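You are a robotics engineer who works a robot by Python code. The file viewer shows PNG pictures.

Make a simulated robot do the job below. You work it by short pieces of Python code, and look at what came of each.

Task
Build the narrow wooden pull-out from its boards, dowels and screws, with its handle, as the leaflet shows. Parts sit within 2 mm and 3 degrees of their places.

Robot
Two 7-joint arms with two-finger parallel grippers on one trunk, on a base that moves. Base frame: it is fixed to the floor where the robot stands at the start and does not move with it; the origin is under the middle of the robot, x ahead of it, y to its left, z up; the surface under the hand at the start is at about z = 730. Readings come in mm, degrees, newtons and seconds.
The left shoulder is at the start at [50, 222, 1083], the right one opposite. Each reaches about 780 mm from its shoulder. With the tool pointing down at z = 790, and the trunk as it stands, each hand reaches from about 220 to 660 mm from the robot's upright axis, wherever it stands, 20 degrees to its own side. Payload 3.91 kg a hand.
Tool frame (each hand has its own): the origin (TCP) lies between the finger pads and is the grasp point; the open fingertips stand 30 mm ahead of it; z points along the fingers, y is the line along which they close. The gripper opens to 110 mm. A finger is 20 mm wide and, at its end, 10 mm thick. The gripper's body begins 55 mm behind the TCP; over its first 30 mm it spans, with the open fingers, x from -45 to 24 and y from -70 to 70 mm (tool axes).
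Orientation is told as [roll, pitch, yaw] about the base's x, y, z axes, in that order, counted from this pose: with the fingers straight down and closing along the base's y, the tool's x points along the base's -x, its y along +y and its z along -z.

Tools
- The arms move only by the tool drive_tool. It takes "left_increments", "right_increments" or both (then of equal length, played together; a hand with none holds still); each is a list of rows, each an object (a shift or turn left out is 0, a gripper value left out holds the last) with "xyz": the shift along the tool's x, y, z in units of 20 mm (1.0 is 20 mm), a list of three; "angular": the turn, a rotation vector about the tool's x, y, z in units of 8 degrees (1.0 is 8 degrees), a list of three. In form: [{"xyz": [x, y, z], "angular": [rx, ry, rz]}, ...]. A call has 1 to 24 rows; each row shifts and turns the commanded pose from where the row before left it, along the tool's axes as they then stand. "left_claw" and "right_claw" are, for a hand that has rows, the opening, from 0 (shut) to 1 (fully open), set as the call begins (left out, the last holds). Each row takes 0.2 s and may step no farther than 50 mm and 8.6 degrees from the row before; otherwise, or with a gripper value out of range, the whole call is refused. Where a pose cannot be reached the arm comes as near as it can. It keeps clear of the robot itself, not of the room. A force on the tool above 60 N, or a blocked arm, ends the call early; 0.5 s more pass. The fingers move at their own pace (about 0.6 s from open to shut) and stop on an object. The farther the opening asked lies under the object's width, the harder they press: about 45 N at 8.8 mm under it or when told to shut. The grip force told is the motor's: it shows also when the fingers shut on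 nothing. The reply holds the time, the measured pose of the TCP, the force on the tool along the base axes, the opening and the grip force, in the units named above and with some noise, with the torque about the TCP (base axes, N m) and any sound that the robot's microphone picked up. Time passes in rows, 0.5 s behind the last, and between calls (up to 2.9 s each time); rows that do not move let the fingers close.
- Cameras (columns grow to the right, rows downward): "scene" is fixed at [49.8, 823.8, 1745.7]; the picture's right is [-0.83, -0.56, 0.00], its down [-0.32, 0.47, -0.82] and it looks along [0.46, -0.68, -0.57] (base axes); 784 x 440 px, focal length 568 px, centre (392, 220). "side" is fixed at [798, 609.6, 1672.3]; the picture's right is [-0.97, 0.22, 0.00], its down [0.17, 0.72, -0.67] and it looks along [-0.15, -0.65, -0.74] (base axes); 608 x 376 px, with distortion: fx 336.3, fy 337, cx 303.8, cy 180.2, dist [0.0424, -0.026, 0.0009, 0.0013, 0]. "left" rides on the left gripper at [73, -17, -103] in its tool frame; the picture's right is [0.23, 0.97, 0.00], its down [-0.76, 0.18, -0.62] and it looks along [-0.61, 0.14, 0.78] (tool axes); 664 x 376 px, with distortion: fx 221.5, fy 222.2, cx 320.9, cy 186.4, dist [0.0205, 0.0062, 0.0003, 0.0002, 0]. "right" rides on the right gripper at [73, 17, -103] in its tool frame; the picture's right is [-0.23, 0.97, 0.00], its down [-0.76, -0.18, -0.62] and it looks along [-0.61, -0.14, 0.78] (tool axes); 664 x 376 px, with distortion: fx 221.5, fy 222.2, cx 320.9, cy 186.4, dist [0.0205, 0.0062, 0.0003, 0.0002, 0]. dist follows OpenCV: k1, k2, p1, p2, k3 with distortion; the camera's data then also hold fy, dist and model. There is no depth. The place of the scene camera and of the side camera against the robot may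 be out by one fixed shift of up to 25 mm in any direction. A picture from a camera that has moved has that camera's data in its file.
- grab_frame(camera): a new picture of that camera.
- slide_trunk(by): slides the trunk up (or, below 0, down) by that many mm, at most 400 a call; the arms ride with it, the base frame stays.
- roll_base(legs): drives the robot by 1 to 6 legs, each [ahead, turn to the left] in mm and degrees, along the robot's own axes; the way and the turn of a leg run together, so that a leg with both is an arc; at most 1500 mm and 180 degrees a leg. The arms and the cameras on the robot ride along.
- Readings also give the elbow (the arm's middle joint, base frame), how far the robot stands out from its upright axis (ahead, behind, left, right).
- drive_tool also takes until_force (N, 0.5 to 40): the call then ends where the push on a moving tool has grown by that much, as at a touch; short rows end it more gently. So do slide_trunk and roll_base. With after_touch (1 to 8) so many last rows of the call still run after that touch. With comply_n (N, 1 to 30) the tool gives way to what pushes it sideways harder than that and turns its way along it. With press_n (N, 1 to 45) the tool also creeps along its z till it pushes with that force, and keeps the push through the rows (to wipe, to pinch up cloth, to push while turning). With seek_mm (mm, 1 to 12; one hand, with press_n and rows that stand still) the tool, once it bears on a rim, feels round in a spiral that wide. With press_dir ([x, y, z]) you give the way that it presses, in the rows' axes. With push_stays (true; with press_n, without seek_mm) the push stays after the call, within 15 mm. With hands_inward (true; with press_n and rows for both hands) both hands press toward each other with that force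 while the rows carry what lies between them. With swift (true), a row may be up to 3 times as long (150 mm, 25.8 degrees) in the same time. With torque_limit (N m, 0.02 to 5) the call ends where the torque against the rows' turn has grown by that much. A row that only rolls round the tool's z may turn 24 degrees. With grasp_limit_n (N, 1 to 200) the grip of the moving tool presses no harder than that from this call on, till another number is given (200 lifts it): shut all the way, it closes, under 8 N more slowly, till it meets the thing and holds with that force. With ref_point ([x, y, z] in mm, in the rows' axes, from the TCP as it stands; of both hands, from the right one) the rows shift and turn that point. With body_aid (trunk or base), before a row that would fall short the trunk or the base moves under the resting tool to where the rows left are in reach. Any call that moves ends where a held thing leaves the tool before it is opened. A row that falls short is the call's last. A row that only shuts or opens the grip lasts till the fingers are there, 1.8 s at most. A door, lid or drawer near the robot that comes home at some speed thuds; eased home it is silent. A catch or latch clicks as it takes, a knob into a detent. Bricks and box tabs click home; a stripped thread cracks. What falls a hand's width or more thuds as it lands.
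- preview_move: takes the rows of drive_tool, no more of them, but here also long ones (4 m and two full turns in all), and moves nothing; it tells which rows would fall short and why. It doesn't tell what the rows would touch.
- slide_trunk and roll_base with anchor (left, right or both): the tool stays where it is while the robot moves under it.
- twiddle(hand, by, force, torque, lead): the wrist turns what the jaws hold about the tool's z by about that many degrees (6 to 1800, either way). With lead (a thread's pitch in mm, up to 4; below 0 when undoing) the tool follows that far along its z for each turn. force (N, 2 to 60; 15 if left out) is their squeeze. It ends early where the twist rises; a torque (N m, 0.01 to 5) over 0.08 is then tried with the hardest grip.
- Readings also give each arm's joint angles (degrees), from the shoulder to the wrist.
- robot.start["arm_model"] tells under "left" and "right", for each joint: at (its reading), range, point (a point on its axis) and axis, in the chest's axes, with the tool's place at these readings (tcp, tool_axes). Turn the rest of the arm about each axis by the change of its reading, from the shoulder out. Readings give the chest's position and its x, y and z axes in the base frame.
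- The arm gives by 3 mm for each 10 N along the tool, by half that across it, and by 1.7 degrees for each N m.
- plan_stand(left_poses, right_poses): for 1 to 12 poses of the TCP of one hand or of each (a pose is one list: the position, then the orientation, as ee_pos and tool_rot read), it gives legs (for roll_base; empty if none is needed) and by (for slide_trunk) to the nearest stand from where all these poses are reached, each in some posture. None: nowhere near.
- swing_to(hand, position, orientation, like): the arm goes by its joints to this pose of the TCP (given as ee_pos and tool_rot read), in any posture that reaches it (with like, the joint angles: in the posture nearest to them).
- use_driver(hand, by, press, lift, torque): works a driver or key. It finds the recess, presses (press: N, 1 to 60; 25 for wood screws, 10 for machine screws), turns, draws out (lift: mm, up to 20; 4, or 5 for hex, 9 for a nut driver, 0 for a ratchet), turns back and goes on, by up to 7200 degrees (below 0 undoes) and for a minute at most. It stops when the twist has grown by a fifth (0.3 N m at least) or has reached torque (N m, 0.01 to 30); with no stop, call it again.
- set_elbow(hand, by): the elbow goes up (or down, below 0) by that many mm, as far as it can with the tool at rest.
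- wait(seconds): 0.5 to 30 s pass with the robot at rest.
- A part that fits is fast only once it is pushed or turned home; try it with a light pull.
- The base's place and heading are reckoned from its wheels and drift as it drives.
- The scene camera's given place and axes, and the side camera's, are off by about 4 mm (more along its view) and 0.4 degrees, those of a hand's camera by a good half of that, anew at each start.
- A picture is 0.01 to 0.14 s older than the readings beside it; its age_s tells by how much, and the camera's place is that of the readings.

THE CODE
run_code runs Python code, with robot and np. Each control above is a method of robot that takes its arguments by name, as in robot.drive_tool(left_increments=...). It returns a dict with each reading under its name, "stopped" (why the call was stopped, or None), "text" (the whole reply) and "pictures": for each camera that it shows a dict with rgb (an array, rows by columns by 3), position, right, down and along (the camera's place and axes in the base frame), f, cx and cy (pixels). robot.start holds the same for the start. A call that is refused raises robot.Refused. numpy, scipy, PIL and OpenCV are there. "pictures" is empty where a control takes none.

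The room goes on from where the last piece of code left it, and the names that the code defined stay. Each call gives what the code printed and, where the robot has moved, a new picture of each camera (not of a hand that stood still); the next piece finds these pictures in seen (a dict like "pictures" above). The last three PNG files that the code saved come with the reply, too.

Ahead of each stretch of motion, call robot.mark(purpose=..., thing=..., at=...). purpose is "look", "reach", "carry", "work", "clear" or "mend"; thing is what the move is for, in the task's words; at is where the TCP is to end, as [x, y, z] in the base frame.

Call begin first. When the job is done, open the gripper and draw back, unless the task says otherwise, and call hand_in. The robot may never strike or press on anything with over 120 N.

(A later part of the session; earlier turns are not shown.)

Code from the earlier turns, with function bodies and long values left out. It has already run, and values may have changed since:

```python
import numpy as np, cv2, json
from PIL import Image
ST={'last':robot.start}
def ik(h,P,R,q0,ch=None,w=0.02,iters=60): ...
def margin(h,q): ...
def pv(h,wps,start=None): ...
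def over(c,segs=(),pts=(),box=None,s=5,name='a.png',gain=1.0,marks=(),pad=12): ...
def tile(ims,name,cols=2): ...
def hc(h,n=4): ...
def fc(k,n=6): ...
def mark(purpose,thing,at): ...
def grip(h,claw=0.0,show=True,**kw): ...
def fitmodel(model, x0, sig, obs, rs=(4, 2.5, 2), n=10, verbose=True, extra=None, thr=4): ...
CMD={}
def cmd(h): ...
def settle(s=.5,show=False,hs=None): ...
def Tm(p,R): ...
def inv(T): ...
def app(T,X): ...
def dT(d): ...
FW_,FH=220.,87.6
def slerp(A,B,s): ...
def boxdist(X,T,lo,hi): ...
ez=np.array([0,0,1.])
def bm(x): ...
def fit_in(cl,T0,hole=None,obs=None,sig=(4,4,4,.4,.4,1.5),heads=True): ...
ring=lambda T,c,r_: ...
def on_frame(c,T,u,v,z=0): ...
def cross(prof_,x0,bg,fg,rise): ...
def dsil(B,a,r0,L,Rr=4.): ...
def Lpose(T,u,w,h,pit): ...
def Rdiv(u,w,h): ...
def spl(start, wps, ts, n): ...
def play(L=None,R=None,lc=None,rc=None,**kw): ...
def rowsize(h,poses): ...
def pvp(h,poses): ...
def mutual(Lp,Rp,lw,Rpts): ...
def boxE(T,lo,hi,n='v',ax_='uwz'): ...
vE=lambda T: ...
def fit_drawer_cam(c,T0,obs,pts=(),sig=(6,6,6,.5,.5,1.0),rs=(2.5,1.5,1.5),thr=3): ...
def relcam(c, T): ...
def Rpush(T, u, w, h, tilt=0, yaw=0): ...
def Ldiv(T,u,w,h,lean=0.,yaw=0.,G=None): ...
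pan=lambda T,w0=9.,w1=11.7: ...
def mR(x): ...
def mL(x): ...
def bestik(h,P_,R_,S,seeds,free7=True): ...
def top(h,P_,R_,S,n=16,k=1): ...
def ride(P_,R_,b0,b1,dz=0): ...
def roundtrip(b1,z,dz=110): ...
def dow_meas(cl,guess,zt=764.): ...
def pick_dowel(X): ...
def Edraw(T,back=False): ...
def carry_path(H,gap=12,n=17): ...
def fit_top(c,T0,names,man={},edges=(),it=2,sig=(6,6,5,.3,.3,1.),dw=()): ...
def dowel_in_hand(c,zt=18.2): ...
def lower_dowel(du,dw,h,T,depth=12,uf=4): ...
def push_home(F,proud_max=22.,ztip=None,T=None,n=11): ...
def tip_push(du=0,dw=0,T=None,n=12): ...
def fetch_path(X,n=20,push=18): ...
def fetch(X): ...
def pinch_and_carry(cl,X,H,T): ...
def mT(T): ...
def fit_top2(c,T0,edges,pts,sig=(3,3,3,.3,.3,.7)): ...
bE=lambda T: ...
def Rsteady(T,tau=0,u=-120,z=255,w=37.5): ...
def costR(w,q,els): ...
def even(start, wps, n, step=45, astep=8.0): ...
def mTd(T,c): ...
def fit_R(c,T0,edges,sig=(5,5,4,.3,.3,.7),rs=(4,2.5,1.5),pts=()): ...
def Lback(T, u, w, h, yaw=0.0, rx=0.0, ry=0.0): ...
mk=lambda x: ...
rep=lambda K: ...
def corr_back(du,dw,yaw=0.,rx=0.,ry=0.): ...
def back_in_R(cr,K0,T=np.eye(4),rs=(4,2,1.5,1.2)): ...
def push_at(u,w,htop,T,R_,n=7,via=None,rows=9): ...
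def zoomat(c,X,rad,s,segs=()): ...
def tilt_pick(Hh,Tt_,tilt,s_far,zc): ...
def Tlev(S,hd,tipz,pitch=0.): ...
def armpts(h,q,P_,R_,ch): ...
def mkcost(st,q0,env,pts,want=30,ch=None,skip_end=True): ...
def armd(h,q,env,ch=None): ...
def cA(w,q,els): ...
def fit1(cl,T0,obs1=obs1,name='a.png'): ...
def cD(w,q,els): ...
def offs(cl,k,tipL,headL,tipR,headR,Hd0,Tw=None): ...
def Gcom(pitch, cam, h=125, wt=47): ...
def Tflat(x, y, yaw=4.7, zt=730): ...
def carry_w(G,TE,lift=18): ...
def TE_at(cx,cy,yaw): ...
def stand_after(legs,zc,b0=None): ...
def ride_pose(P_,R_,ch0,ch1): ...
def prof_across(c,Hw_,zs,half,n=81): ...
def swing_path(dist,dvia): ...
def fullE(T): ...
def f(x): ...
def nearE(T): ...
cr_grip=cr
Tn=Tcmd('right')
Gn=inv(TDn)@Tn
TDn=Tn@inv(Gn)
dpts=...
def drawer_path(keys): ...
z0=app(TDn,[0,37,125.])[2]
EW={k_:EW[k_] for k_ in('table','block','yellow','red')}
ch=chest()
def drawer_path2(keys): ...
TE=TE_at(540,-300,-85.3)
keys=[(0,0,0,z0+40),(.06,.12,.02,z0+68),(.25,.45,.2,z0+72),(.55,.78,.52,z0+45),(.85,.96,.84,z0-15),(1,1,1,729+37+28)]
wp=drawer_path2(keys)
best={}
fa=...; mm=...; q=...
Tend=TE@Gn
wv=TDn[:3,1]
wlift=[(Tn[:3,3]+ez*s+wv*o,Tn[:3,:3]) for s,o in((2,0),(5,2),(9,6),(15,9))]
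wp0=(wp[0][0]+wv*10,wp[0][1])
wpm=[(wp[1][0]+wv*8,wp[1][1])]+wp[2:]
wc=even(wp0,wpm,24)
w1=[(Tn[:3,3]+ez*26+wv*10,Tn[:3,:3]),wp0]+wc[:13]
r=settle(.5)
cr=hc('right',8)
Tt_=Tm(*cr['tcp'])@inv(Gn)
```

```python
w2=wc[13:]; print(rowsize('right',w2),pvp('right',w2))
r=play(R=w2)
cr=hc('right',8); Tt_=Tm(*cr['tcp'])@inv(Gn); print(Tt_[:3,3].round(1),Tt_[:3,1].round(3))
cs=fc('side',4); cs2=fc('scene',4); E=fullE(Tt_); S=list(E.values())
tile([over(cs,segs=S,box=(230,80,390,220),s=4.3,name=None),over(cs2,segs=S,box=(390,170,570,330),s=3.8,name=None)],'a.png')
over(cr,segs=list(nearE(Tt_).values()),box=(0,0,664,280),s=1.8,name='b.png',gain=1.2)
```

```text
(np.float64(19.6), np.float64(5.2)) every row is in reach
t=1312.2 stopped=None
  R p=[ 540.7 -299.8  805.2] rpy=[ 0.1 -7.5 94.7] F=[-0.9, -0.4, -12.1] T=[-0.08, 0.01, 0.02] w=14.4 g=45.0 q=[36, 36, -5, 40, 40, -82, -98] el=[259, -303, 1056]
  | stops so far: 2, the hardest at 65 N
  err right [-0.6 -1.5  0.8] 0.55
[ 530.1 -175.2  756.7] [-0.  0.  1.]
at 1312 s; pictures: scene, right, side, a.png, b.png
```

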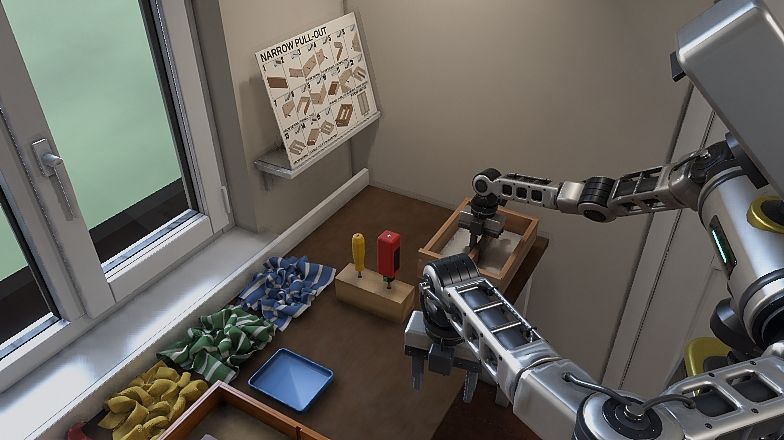

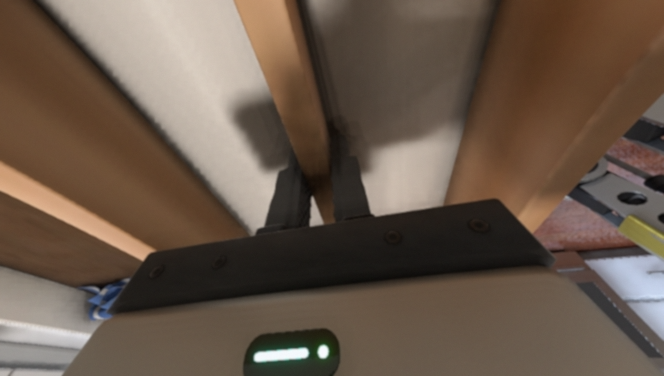

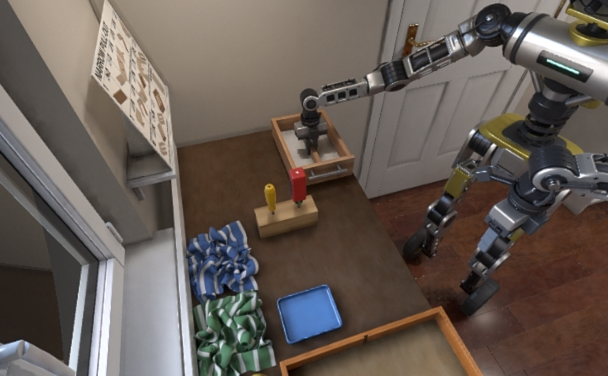

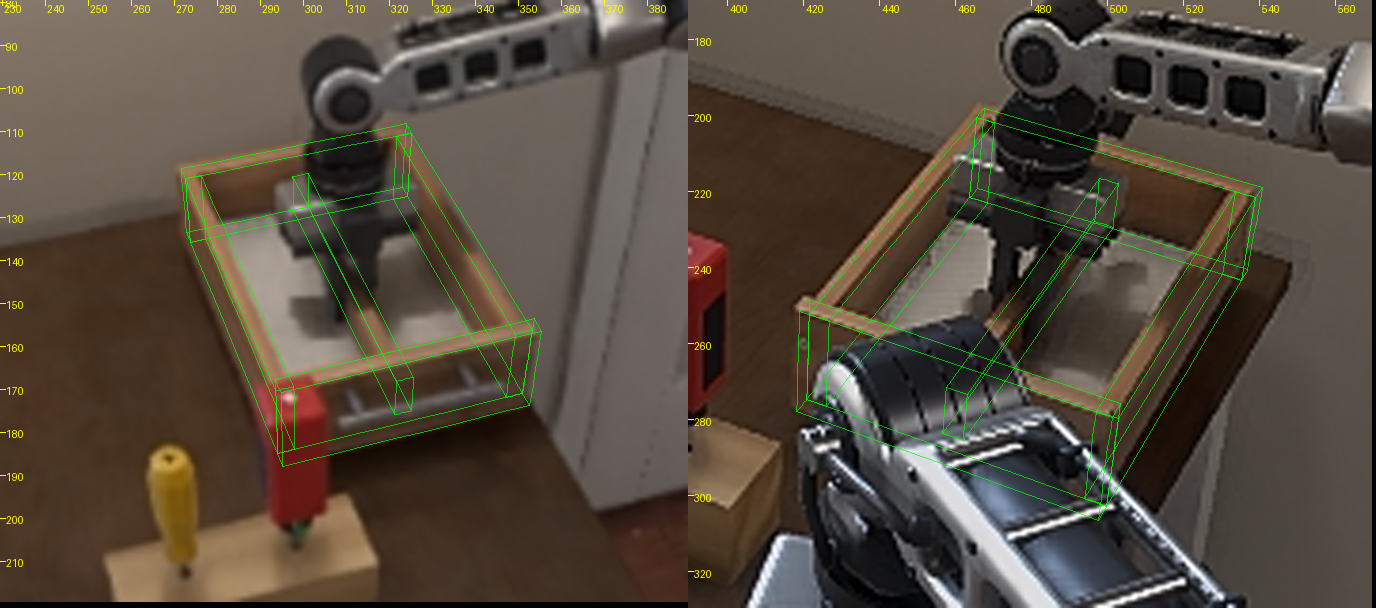

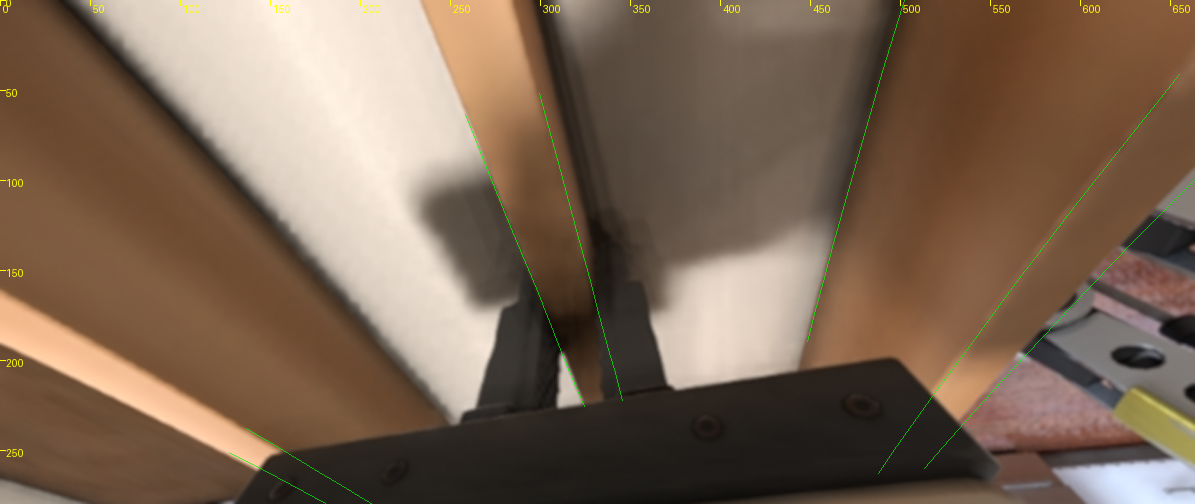

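```python
P0,R0=cmd('right'); dd=np.array([9,0,0.])
w=[(P0+dd*f_-ez*s,R0) for s,f_ in((5,.3),(10,.6),(15,.9),(20,1),(23,1),(25,1),(27,1),(29,1),(31,1),(33,1),(35,1),(37,1))]
t_=pvp('right',w); print(t_)
if t_=='every row is in reach':
    r=play(R=w,until_force=11); r=settle(.5); print(r['right_mean force'],r['right_ft_torque'],r['right_grip_width'])
    cr=hc('right',8); Tt_=Tm(*cr['tcp'])@inv(Gn); print(Tt_[:3,3].round(1),Tt_[:3,1].round(3))
```

```text
every row is in reach
t=1314.9 stopped=None
  R p=[ 548.3 -299.7  778.1] rpy=[ 0.6 -8.2 94.6] F=[1.9, -1.4, -4.8] T=[0.1, 0.33, 0.04] w=14.4 g=44.7 q=[47, 33, -8, 16, 38, -72, -107] el=[292, -271, 1080]
  | right hand out of reach, approached as far as the arm can: row 11 (row 11: the arm is stretched; short by 3.0 mm and 0.0 degrees) | stops so far: 2, the hardest at 65 N
  err right [ 0.8 -1.6 -9.1] 0.38
[1.88, -0.27, -4.26] [0.09, 0.34, 0.0] 14.4
[ 537.4 -173.8  729.4] [ 0.01 -0.    1.  ]
at 1315 s; pictures: scene, right, side
```

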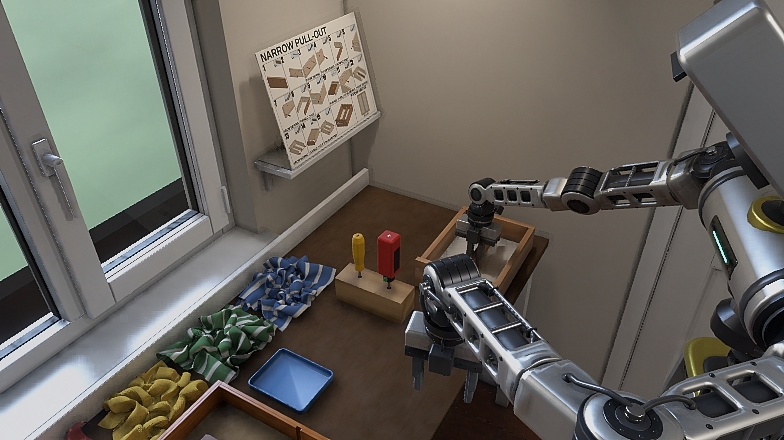

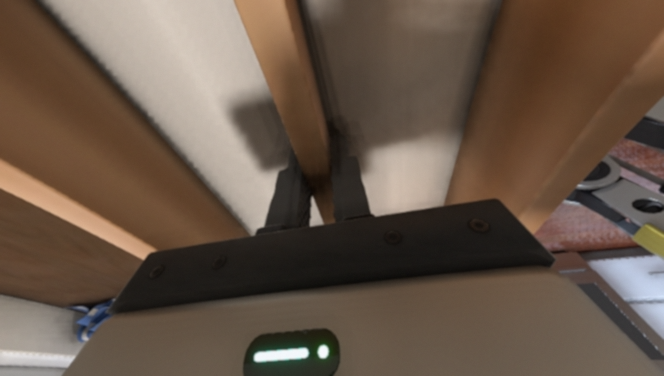

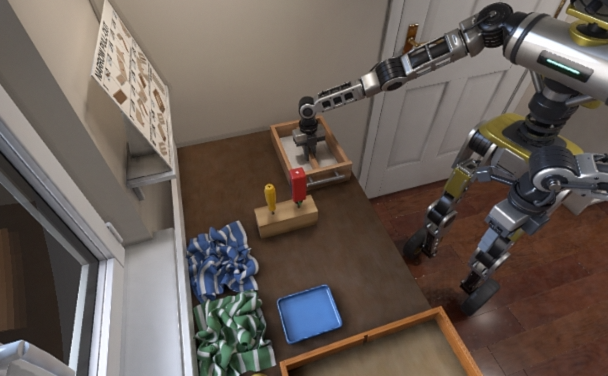

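```python
mark('clear','pull-out',(480,-290,990))
r=grip('right',0.36); r=settle(.5); print(r['right_mean force'])
CMD.pop('right',None); P0,R0=cmd('right')
w=[(P0+np.array(o),R0) for o in((0,0,12),(0,0,40),(-2,0,75),(-12,2,115),(-30,5,155),(-48,8,188),(-60,10,208))]
t_=pvp('right',w); print(t_)
if t_=='every row is in reach': r=play(R=w)
cr=hc('right',8); cs=fc('side',8); cs2=fc('scene',8)
over(cr,box=(0,0,664,376),s=2,name='a.png')
tile([over(cs,box=(230,90,390,240),s=4.3,name=None),over(cs2,box=(330,170,570,340),s=3.3,name=None)],'b.png')
```

```text
t=1317.6 stopped=None
  R p=[ 545.5 -299.5  778.7] rpy=[ 0.2 -8.1 94.7] F=[0.4, 0.4, 0.4] T=[-0.04, -0.01, 0.0] w=39.4 g=0.0 q=[44, 34, -7, 23, 39, -74, -105] el=[284, -280, 1071]
  | stops so far: 2, the hardest at 65 N
[0.09, 0.4, -0.31]
every row is in reach
t=1320.1 stopped=None
  R p=[ 490.  -290.3  981.3] rpy=[ 0.1 -7.9 94.7] F=[0.4, -0.7, 0.1] T=[0.0, -0.04, 0.0] w=39.4 g=0.0 q=[24, 52, -1, 84, 59, -108, -75] el=[225, -381, 1079]
  | stops so far: 2, the hardest at 65 N
  err right [-4.5  0.7  5.3] 0.2
at 1320 s; pictures: scene, right, side, a.png, b.png
```

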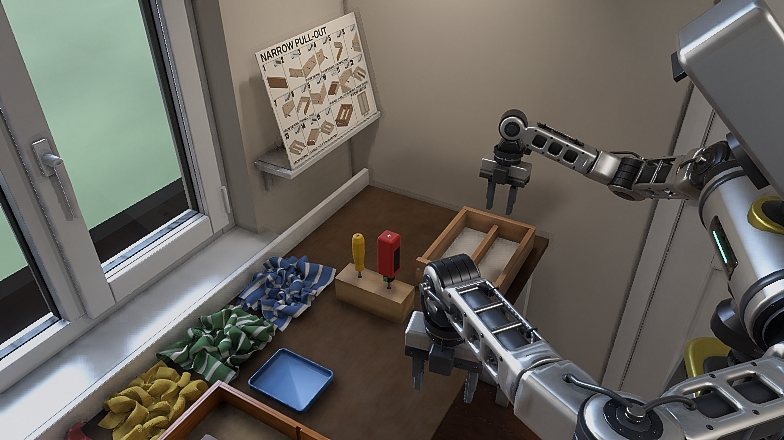

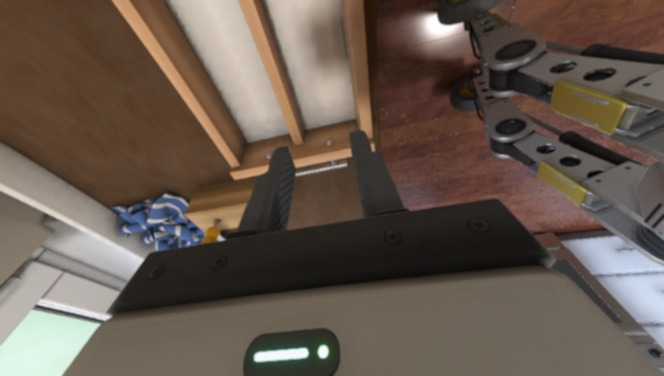

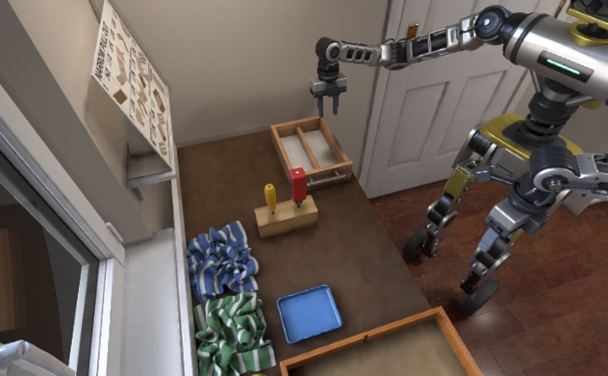

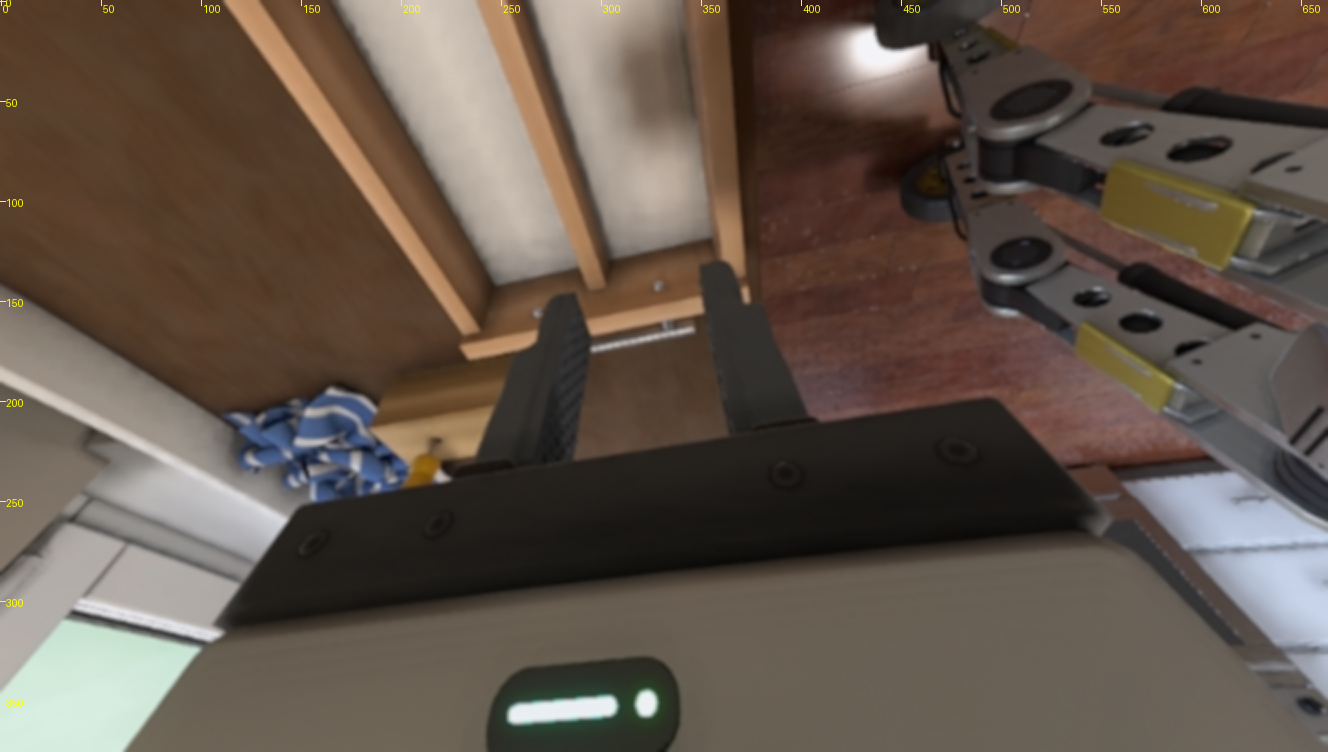

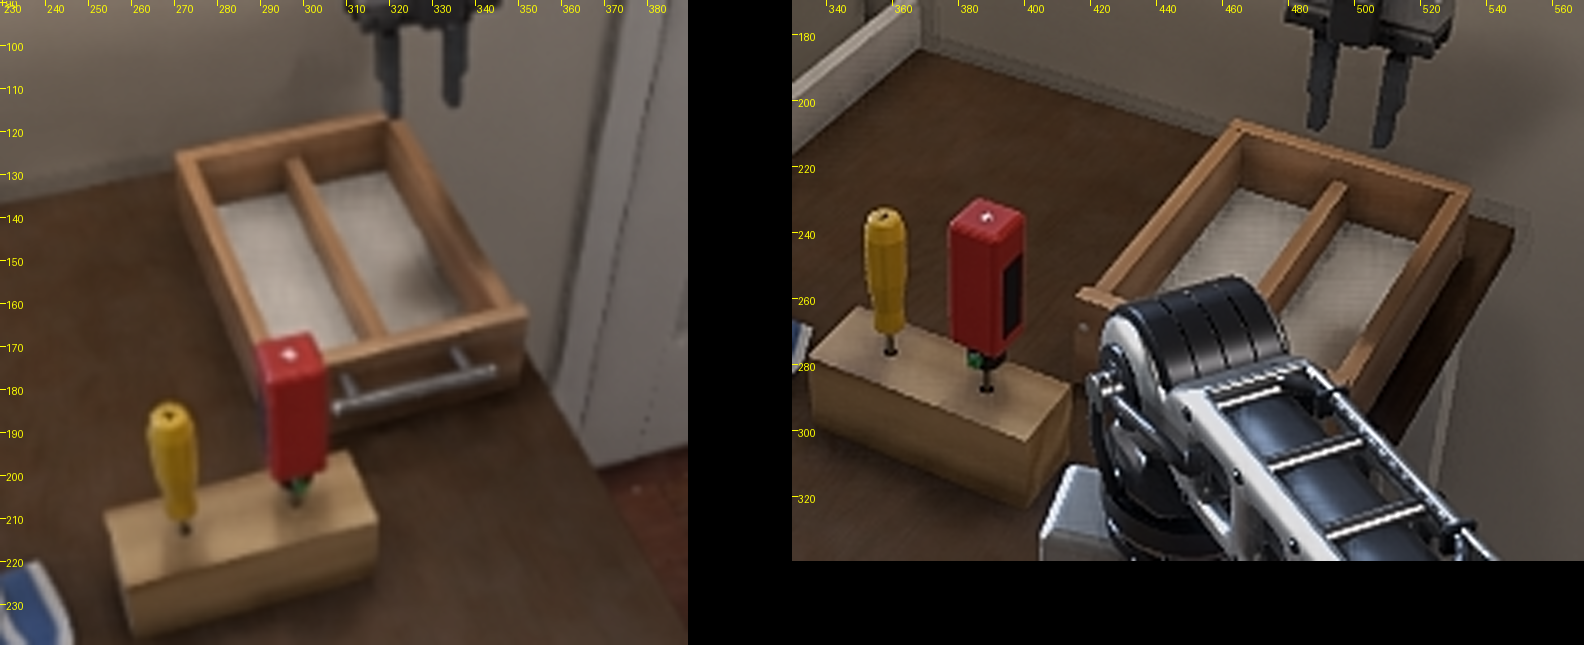

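```python
def finE(T):
    L_={'s1_out':((110,75,8),(110,75,165)),'s1_in':((95,75,8),(95,75,165)),'s2_out':((-110,75,25),(-110,75,190)),'s2_in':((-95,75,25),(-95,75,190)),'div_l':((7.5,52.7,8),(7.5,52.7,190)),'div_r':((-7.5,52.7,8),(-7.5,52.7,190)),
        'pan_s1':((95,12.5,10),(95,12.5,190)),'pan_f':((85,12.5,0),(20,12.5,0)),'front_in':((5,FH,0),(-70,FH,0)),'front_out':((5,FH,-15),(-70,FH,-15)),'front_in2':((108,FH,0),(62,FH,0)),'front_out2':((108,FH,-15),(70,FH,-15)),'div_end':((6,52.7,0),(-6,52.7,0)),'s1_end':((108,75,0),(97,75,0))}
    return {n:tuple(app(T,np.array(v,float))) for n,v in L_.items()}
x=fitmodel(lambda x:finE(Tt_@dT(x)),np.zeros(6),(5,3,5,1,1,1),[(cr,n,(.05,.95)) for n in finE(Tt_)],rs=(4,3,2,1.5),thr=2.); TF=Tt_@dT(x)
print(TF[:3,3].round(1),TF[:3,1].round(3))
over(cr,segs=list(finE(TF).values()),box=(100,0,400,200),s=4.3,name='a.png',gain=1.2)
s0=robot.start['pictures']
tile([Image.fromarray(s0['scene']['rgb']),Image.fromarray(cs2['rgb'].astype(np.uint8)),Image.fromarray(s0['side']['rgb']),Image.fromarray(cs['rgb'].astype(np.uint8))],'b.png',2)
S=list(fullE(TF).values()); tile([over(cs,segs=S,box=(255,105,365,200),s=6.5,name=None),over(cs2,segs=S,box=(410,195,550,310),s=5.3,name=None)],'c.png')
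```

```text
fit [-2.82  1.42  2.71  0.52 -0.06  0.13] [('s1_out', 10, 0.17, 0.06), ('s1_in', 10, 0.18, 0.16), ('s2_out', 8, -0.02, 0.17), ('s2_in', 7, 0.54, 0.67), ('div_l', 9, -0.15, 0.12), ('div_r', 9, -0.46, 0.09), ('pan_s1', 9, -0.09, 0.43), ('pan_f', 10, 0.21, 0.08), ('front_in', 10, -0.03, 0.06), ('front_out', 10, 0.26, 0.08), ('front_in2', 10, -0.22, 0.09), ('front_out2', 10, 0.23, 0.07), ('div_end', 10, -0.56, 0.07), ('s1_end', 10, 0.06, 0.07)]
[ 534.8 -176.7  730.9] [ 0.   -0.01  1.  ]
at 1320 s; pictures: a.png, b.png, c.png
```

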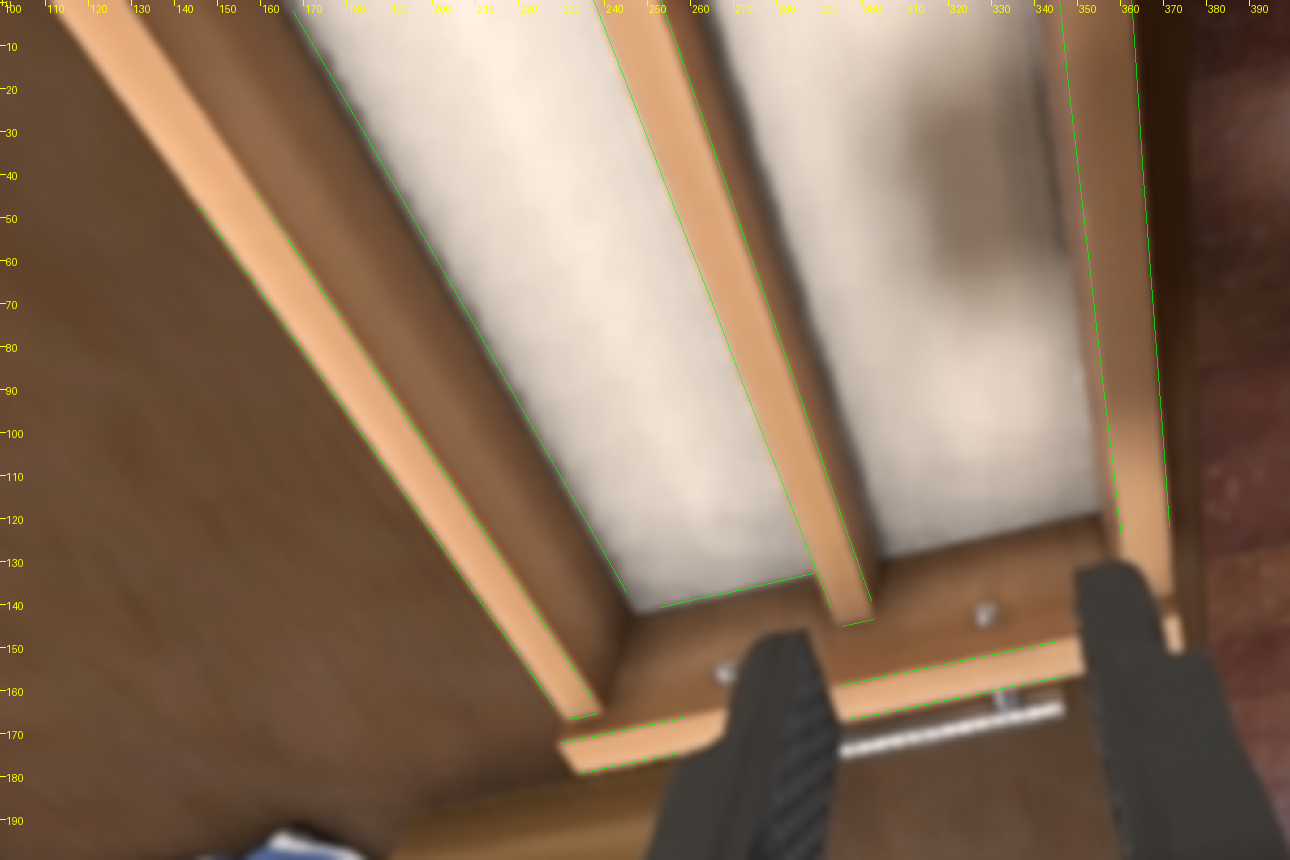

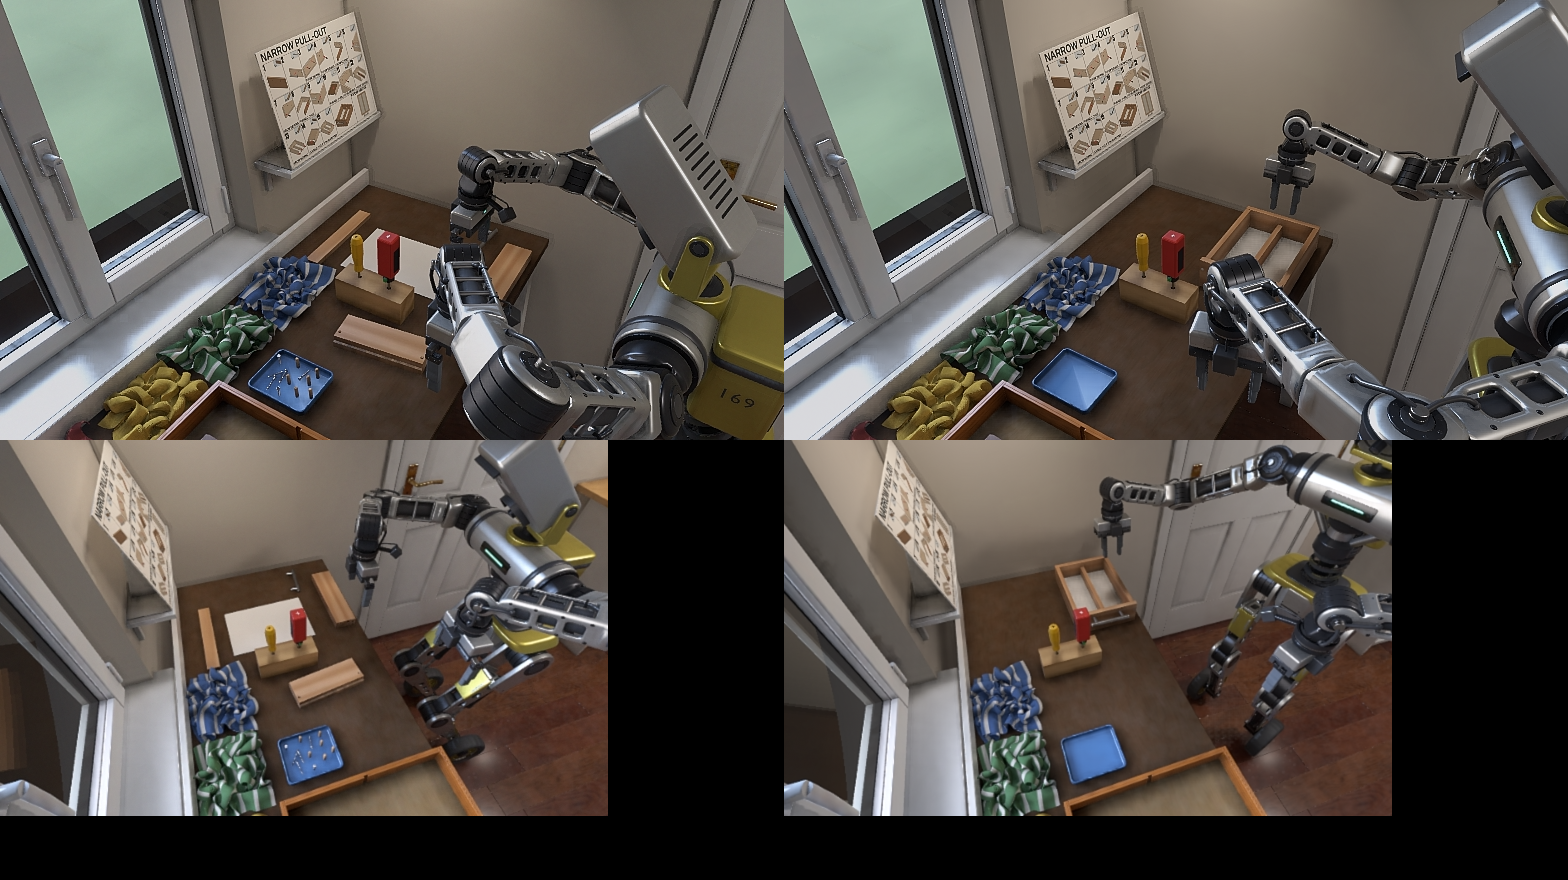

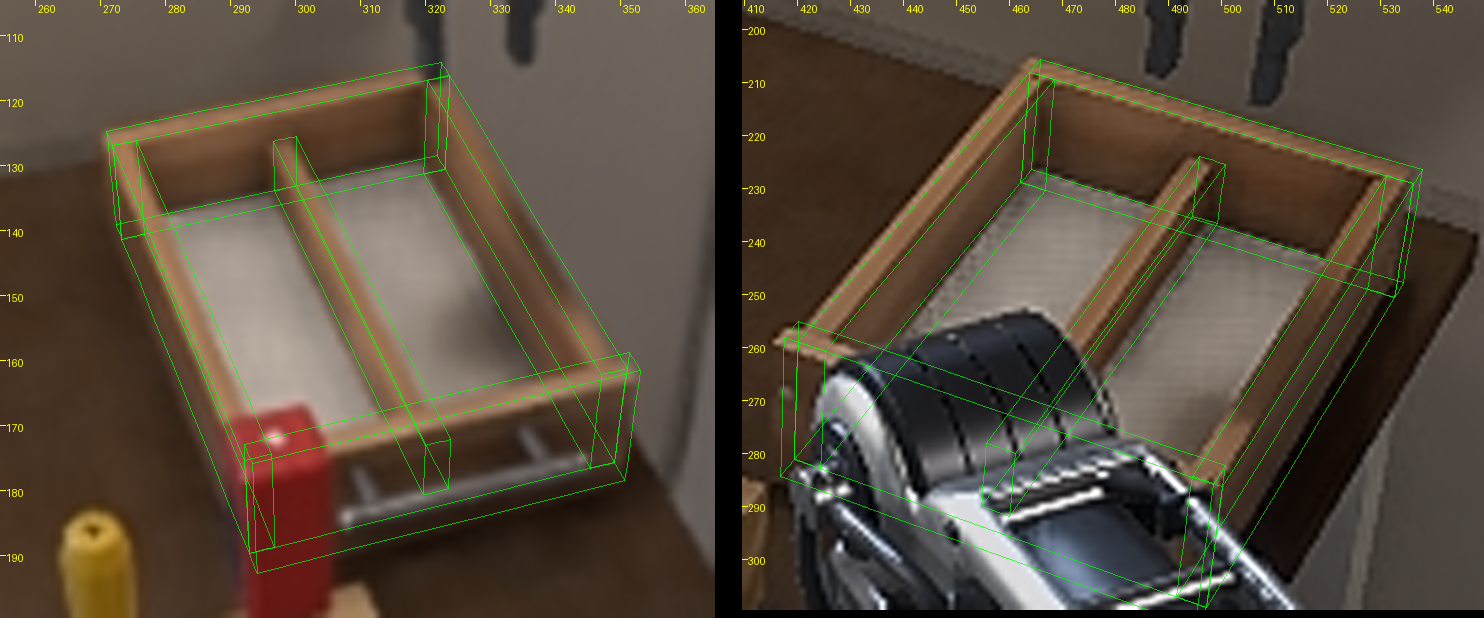

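Request:
hand_in()

```text
Handed in.
```

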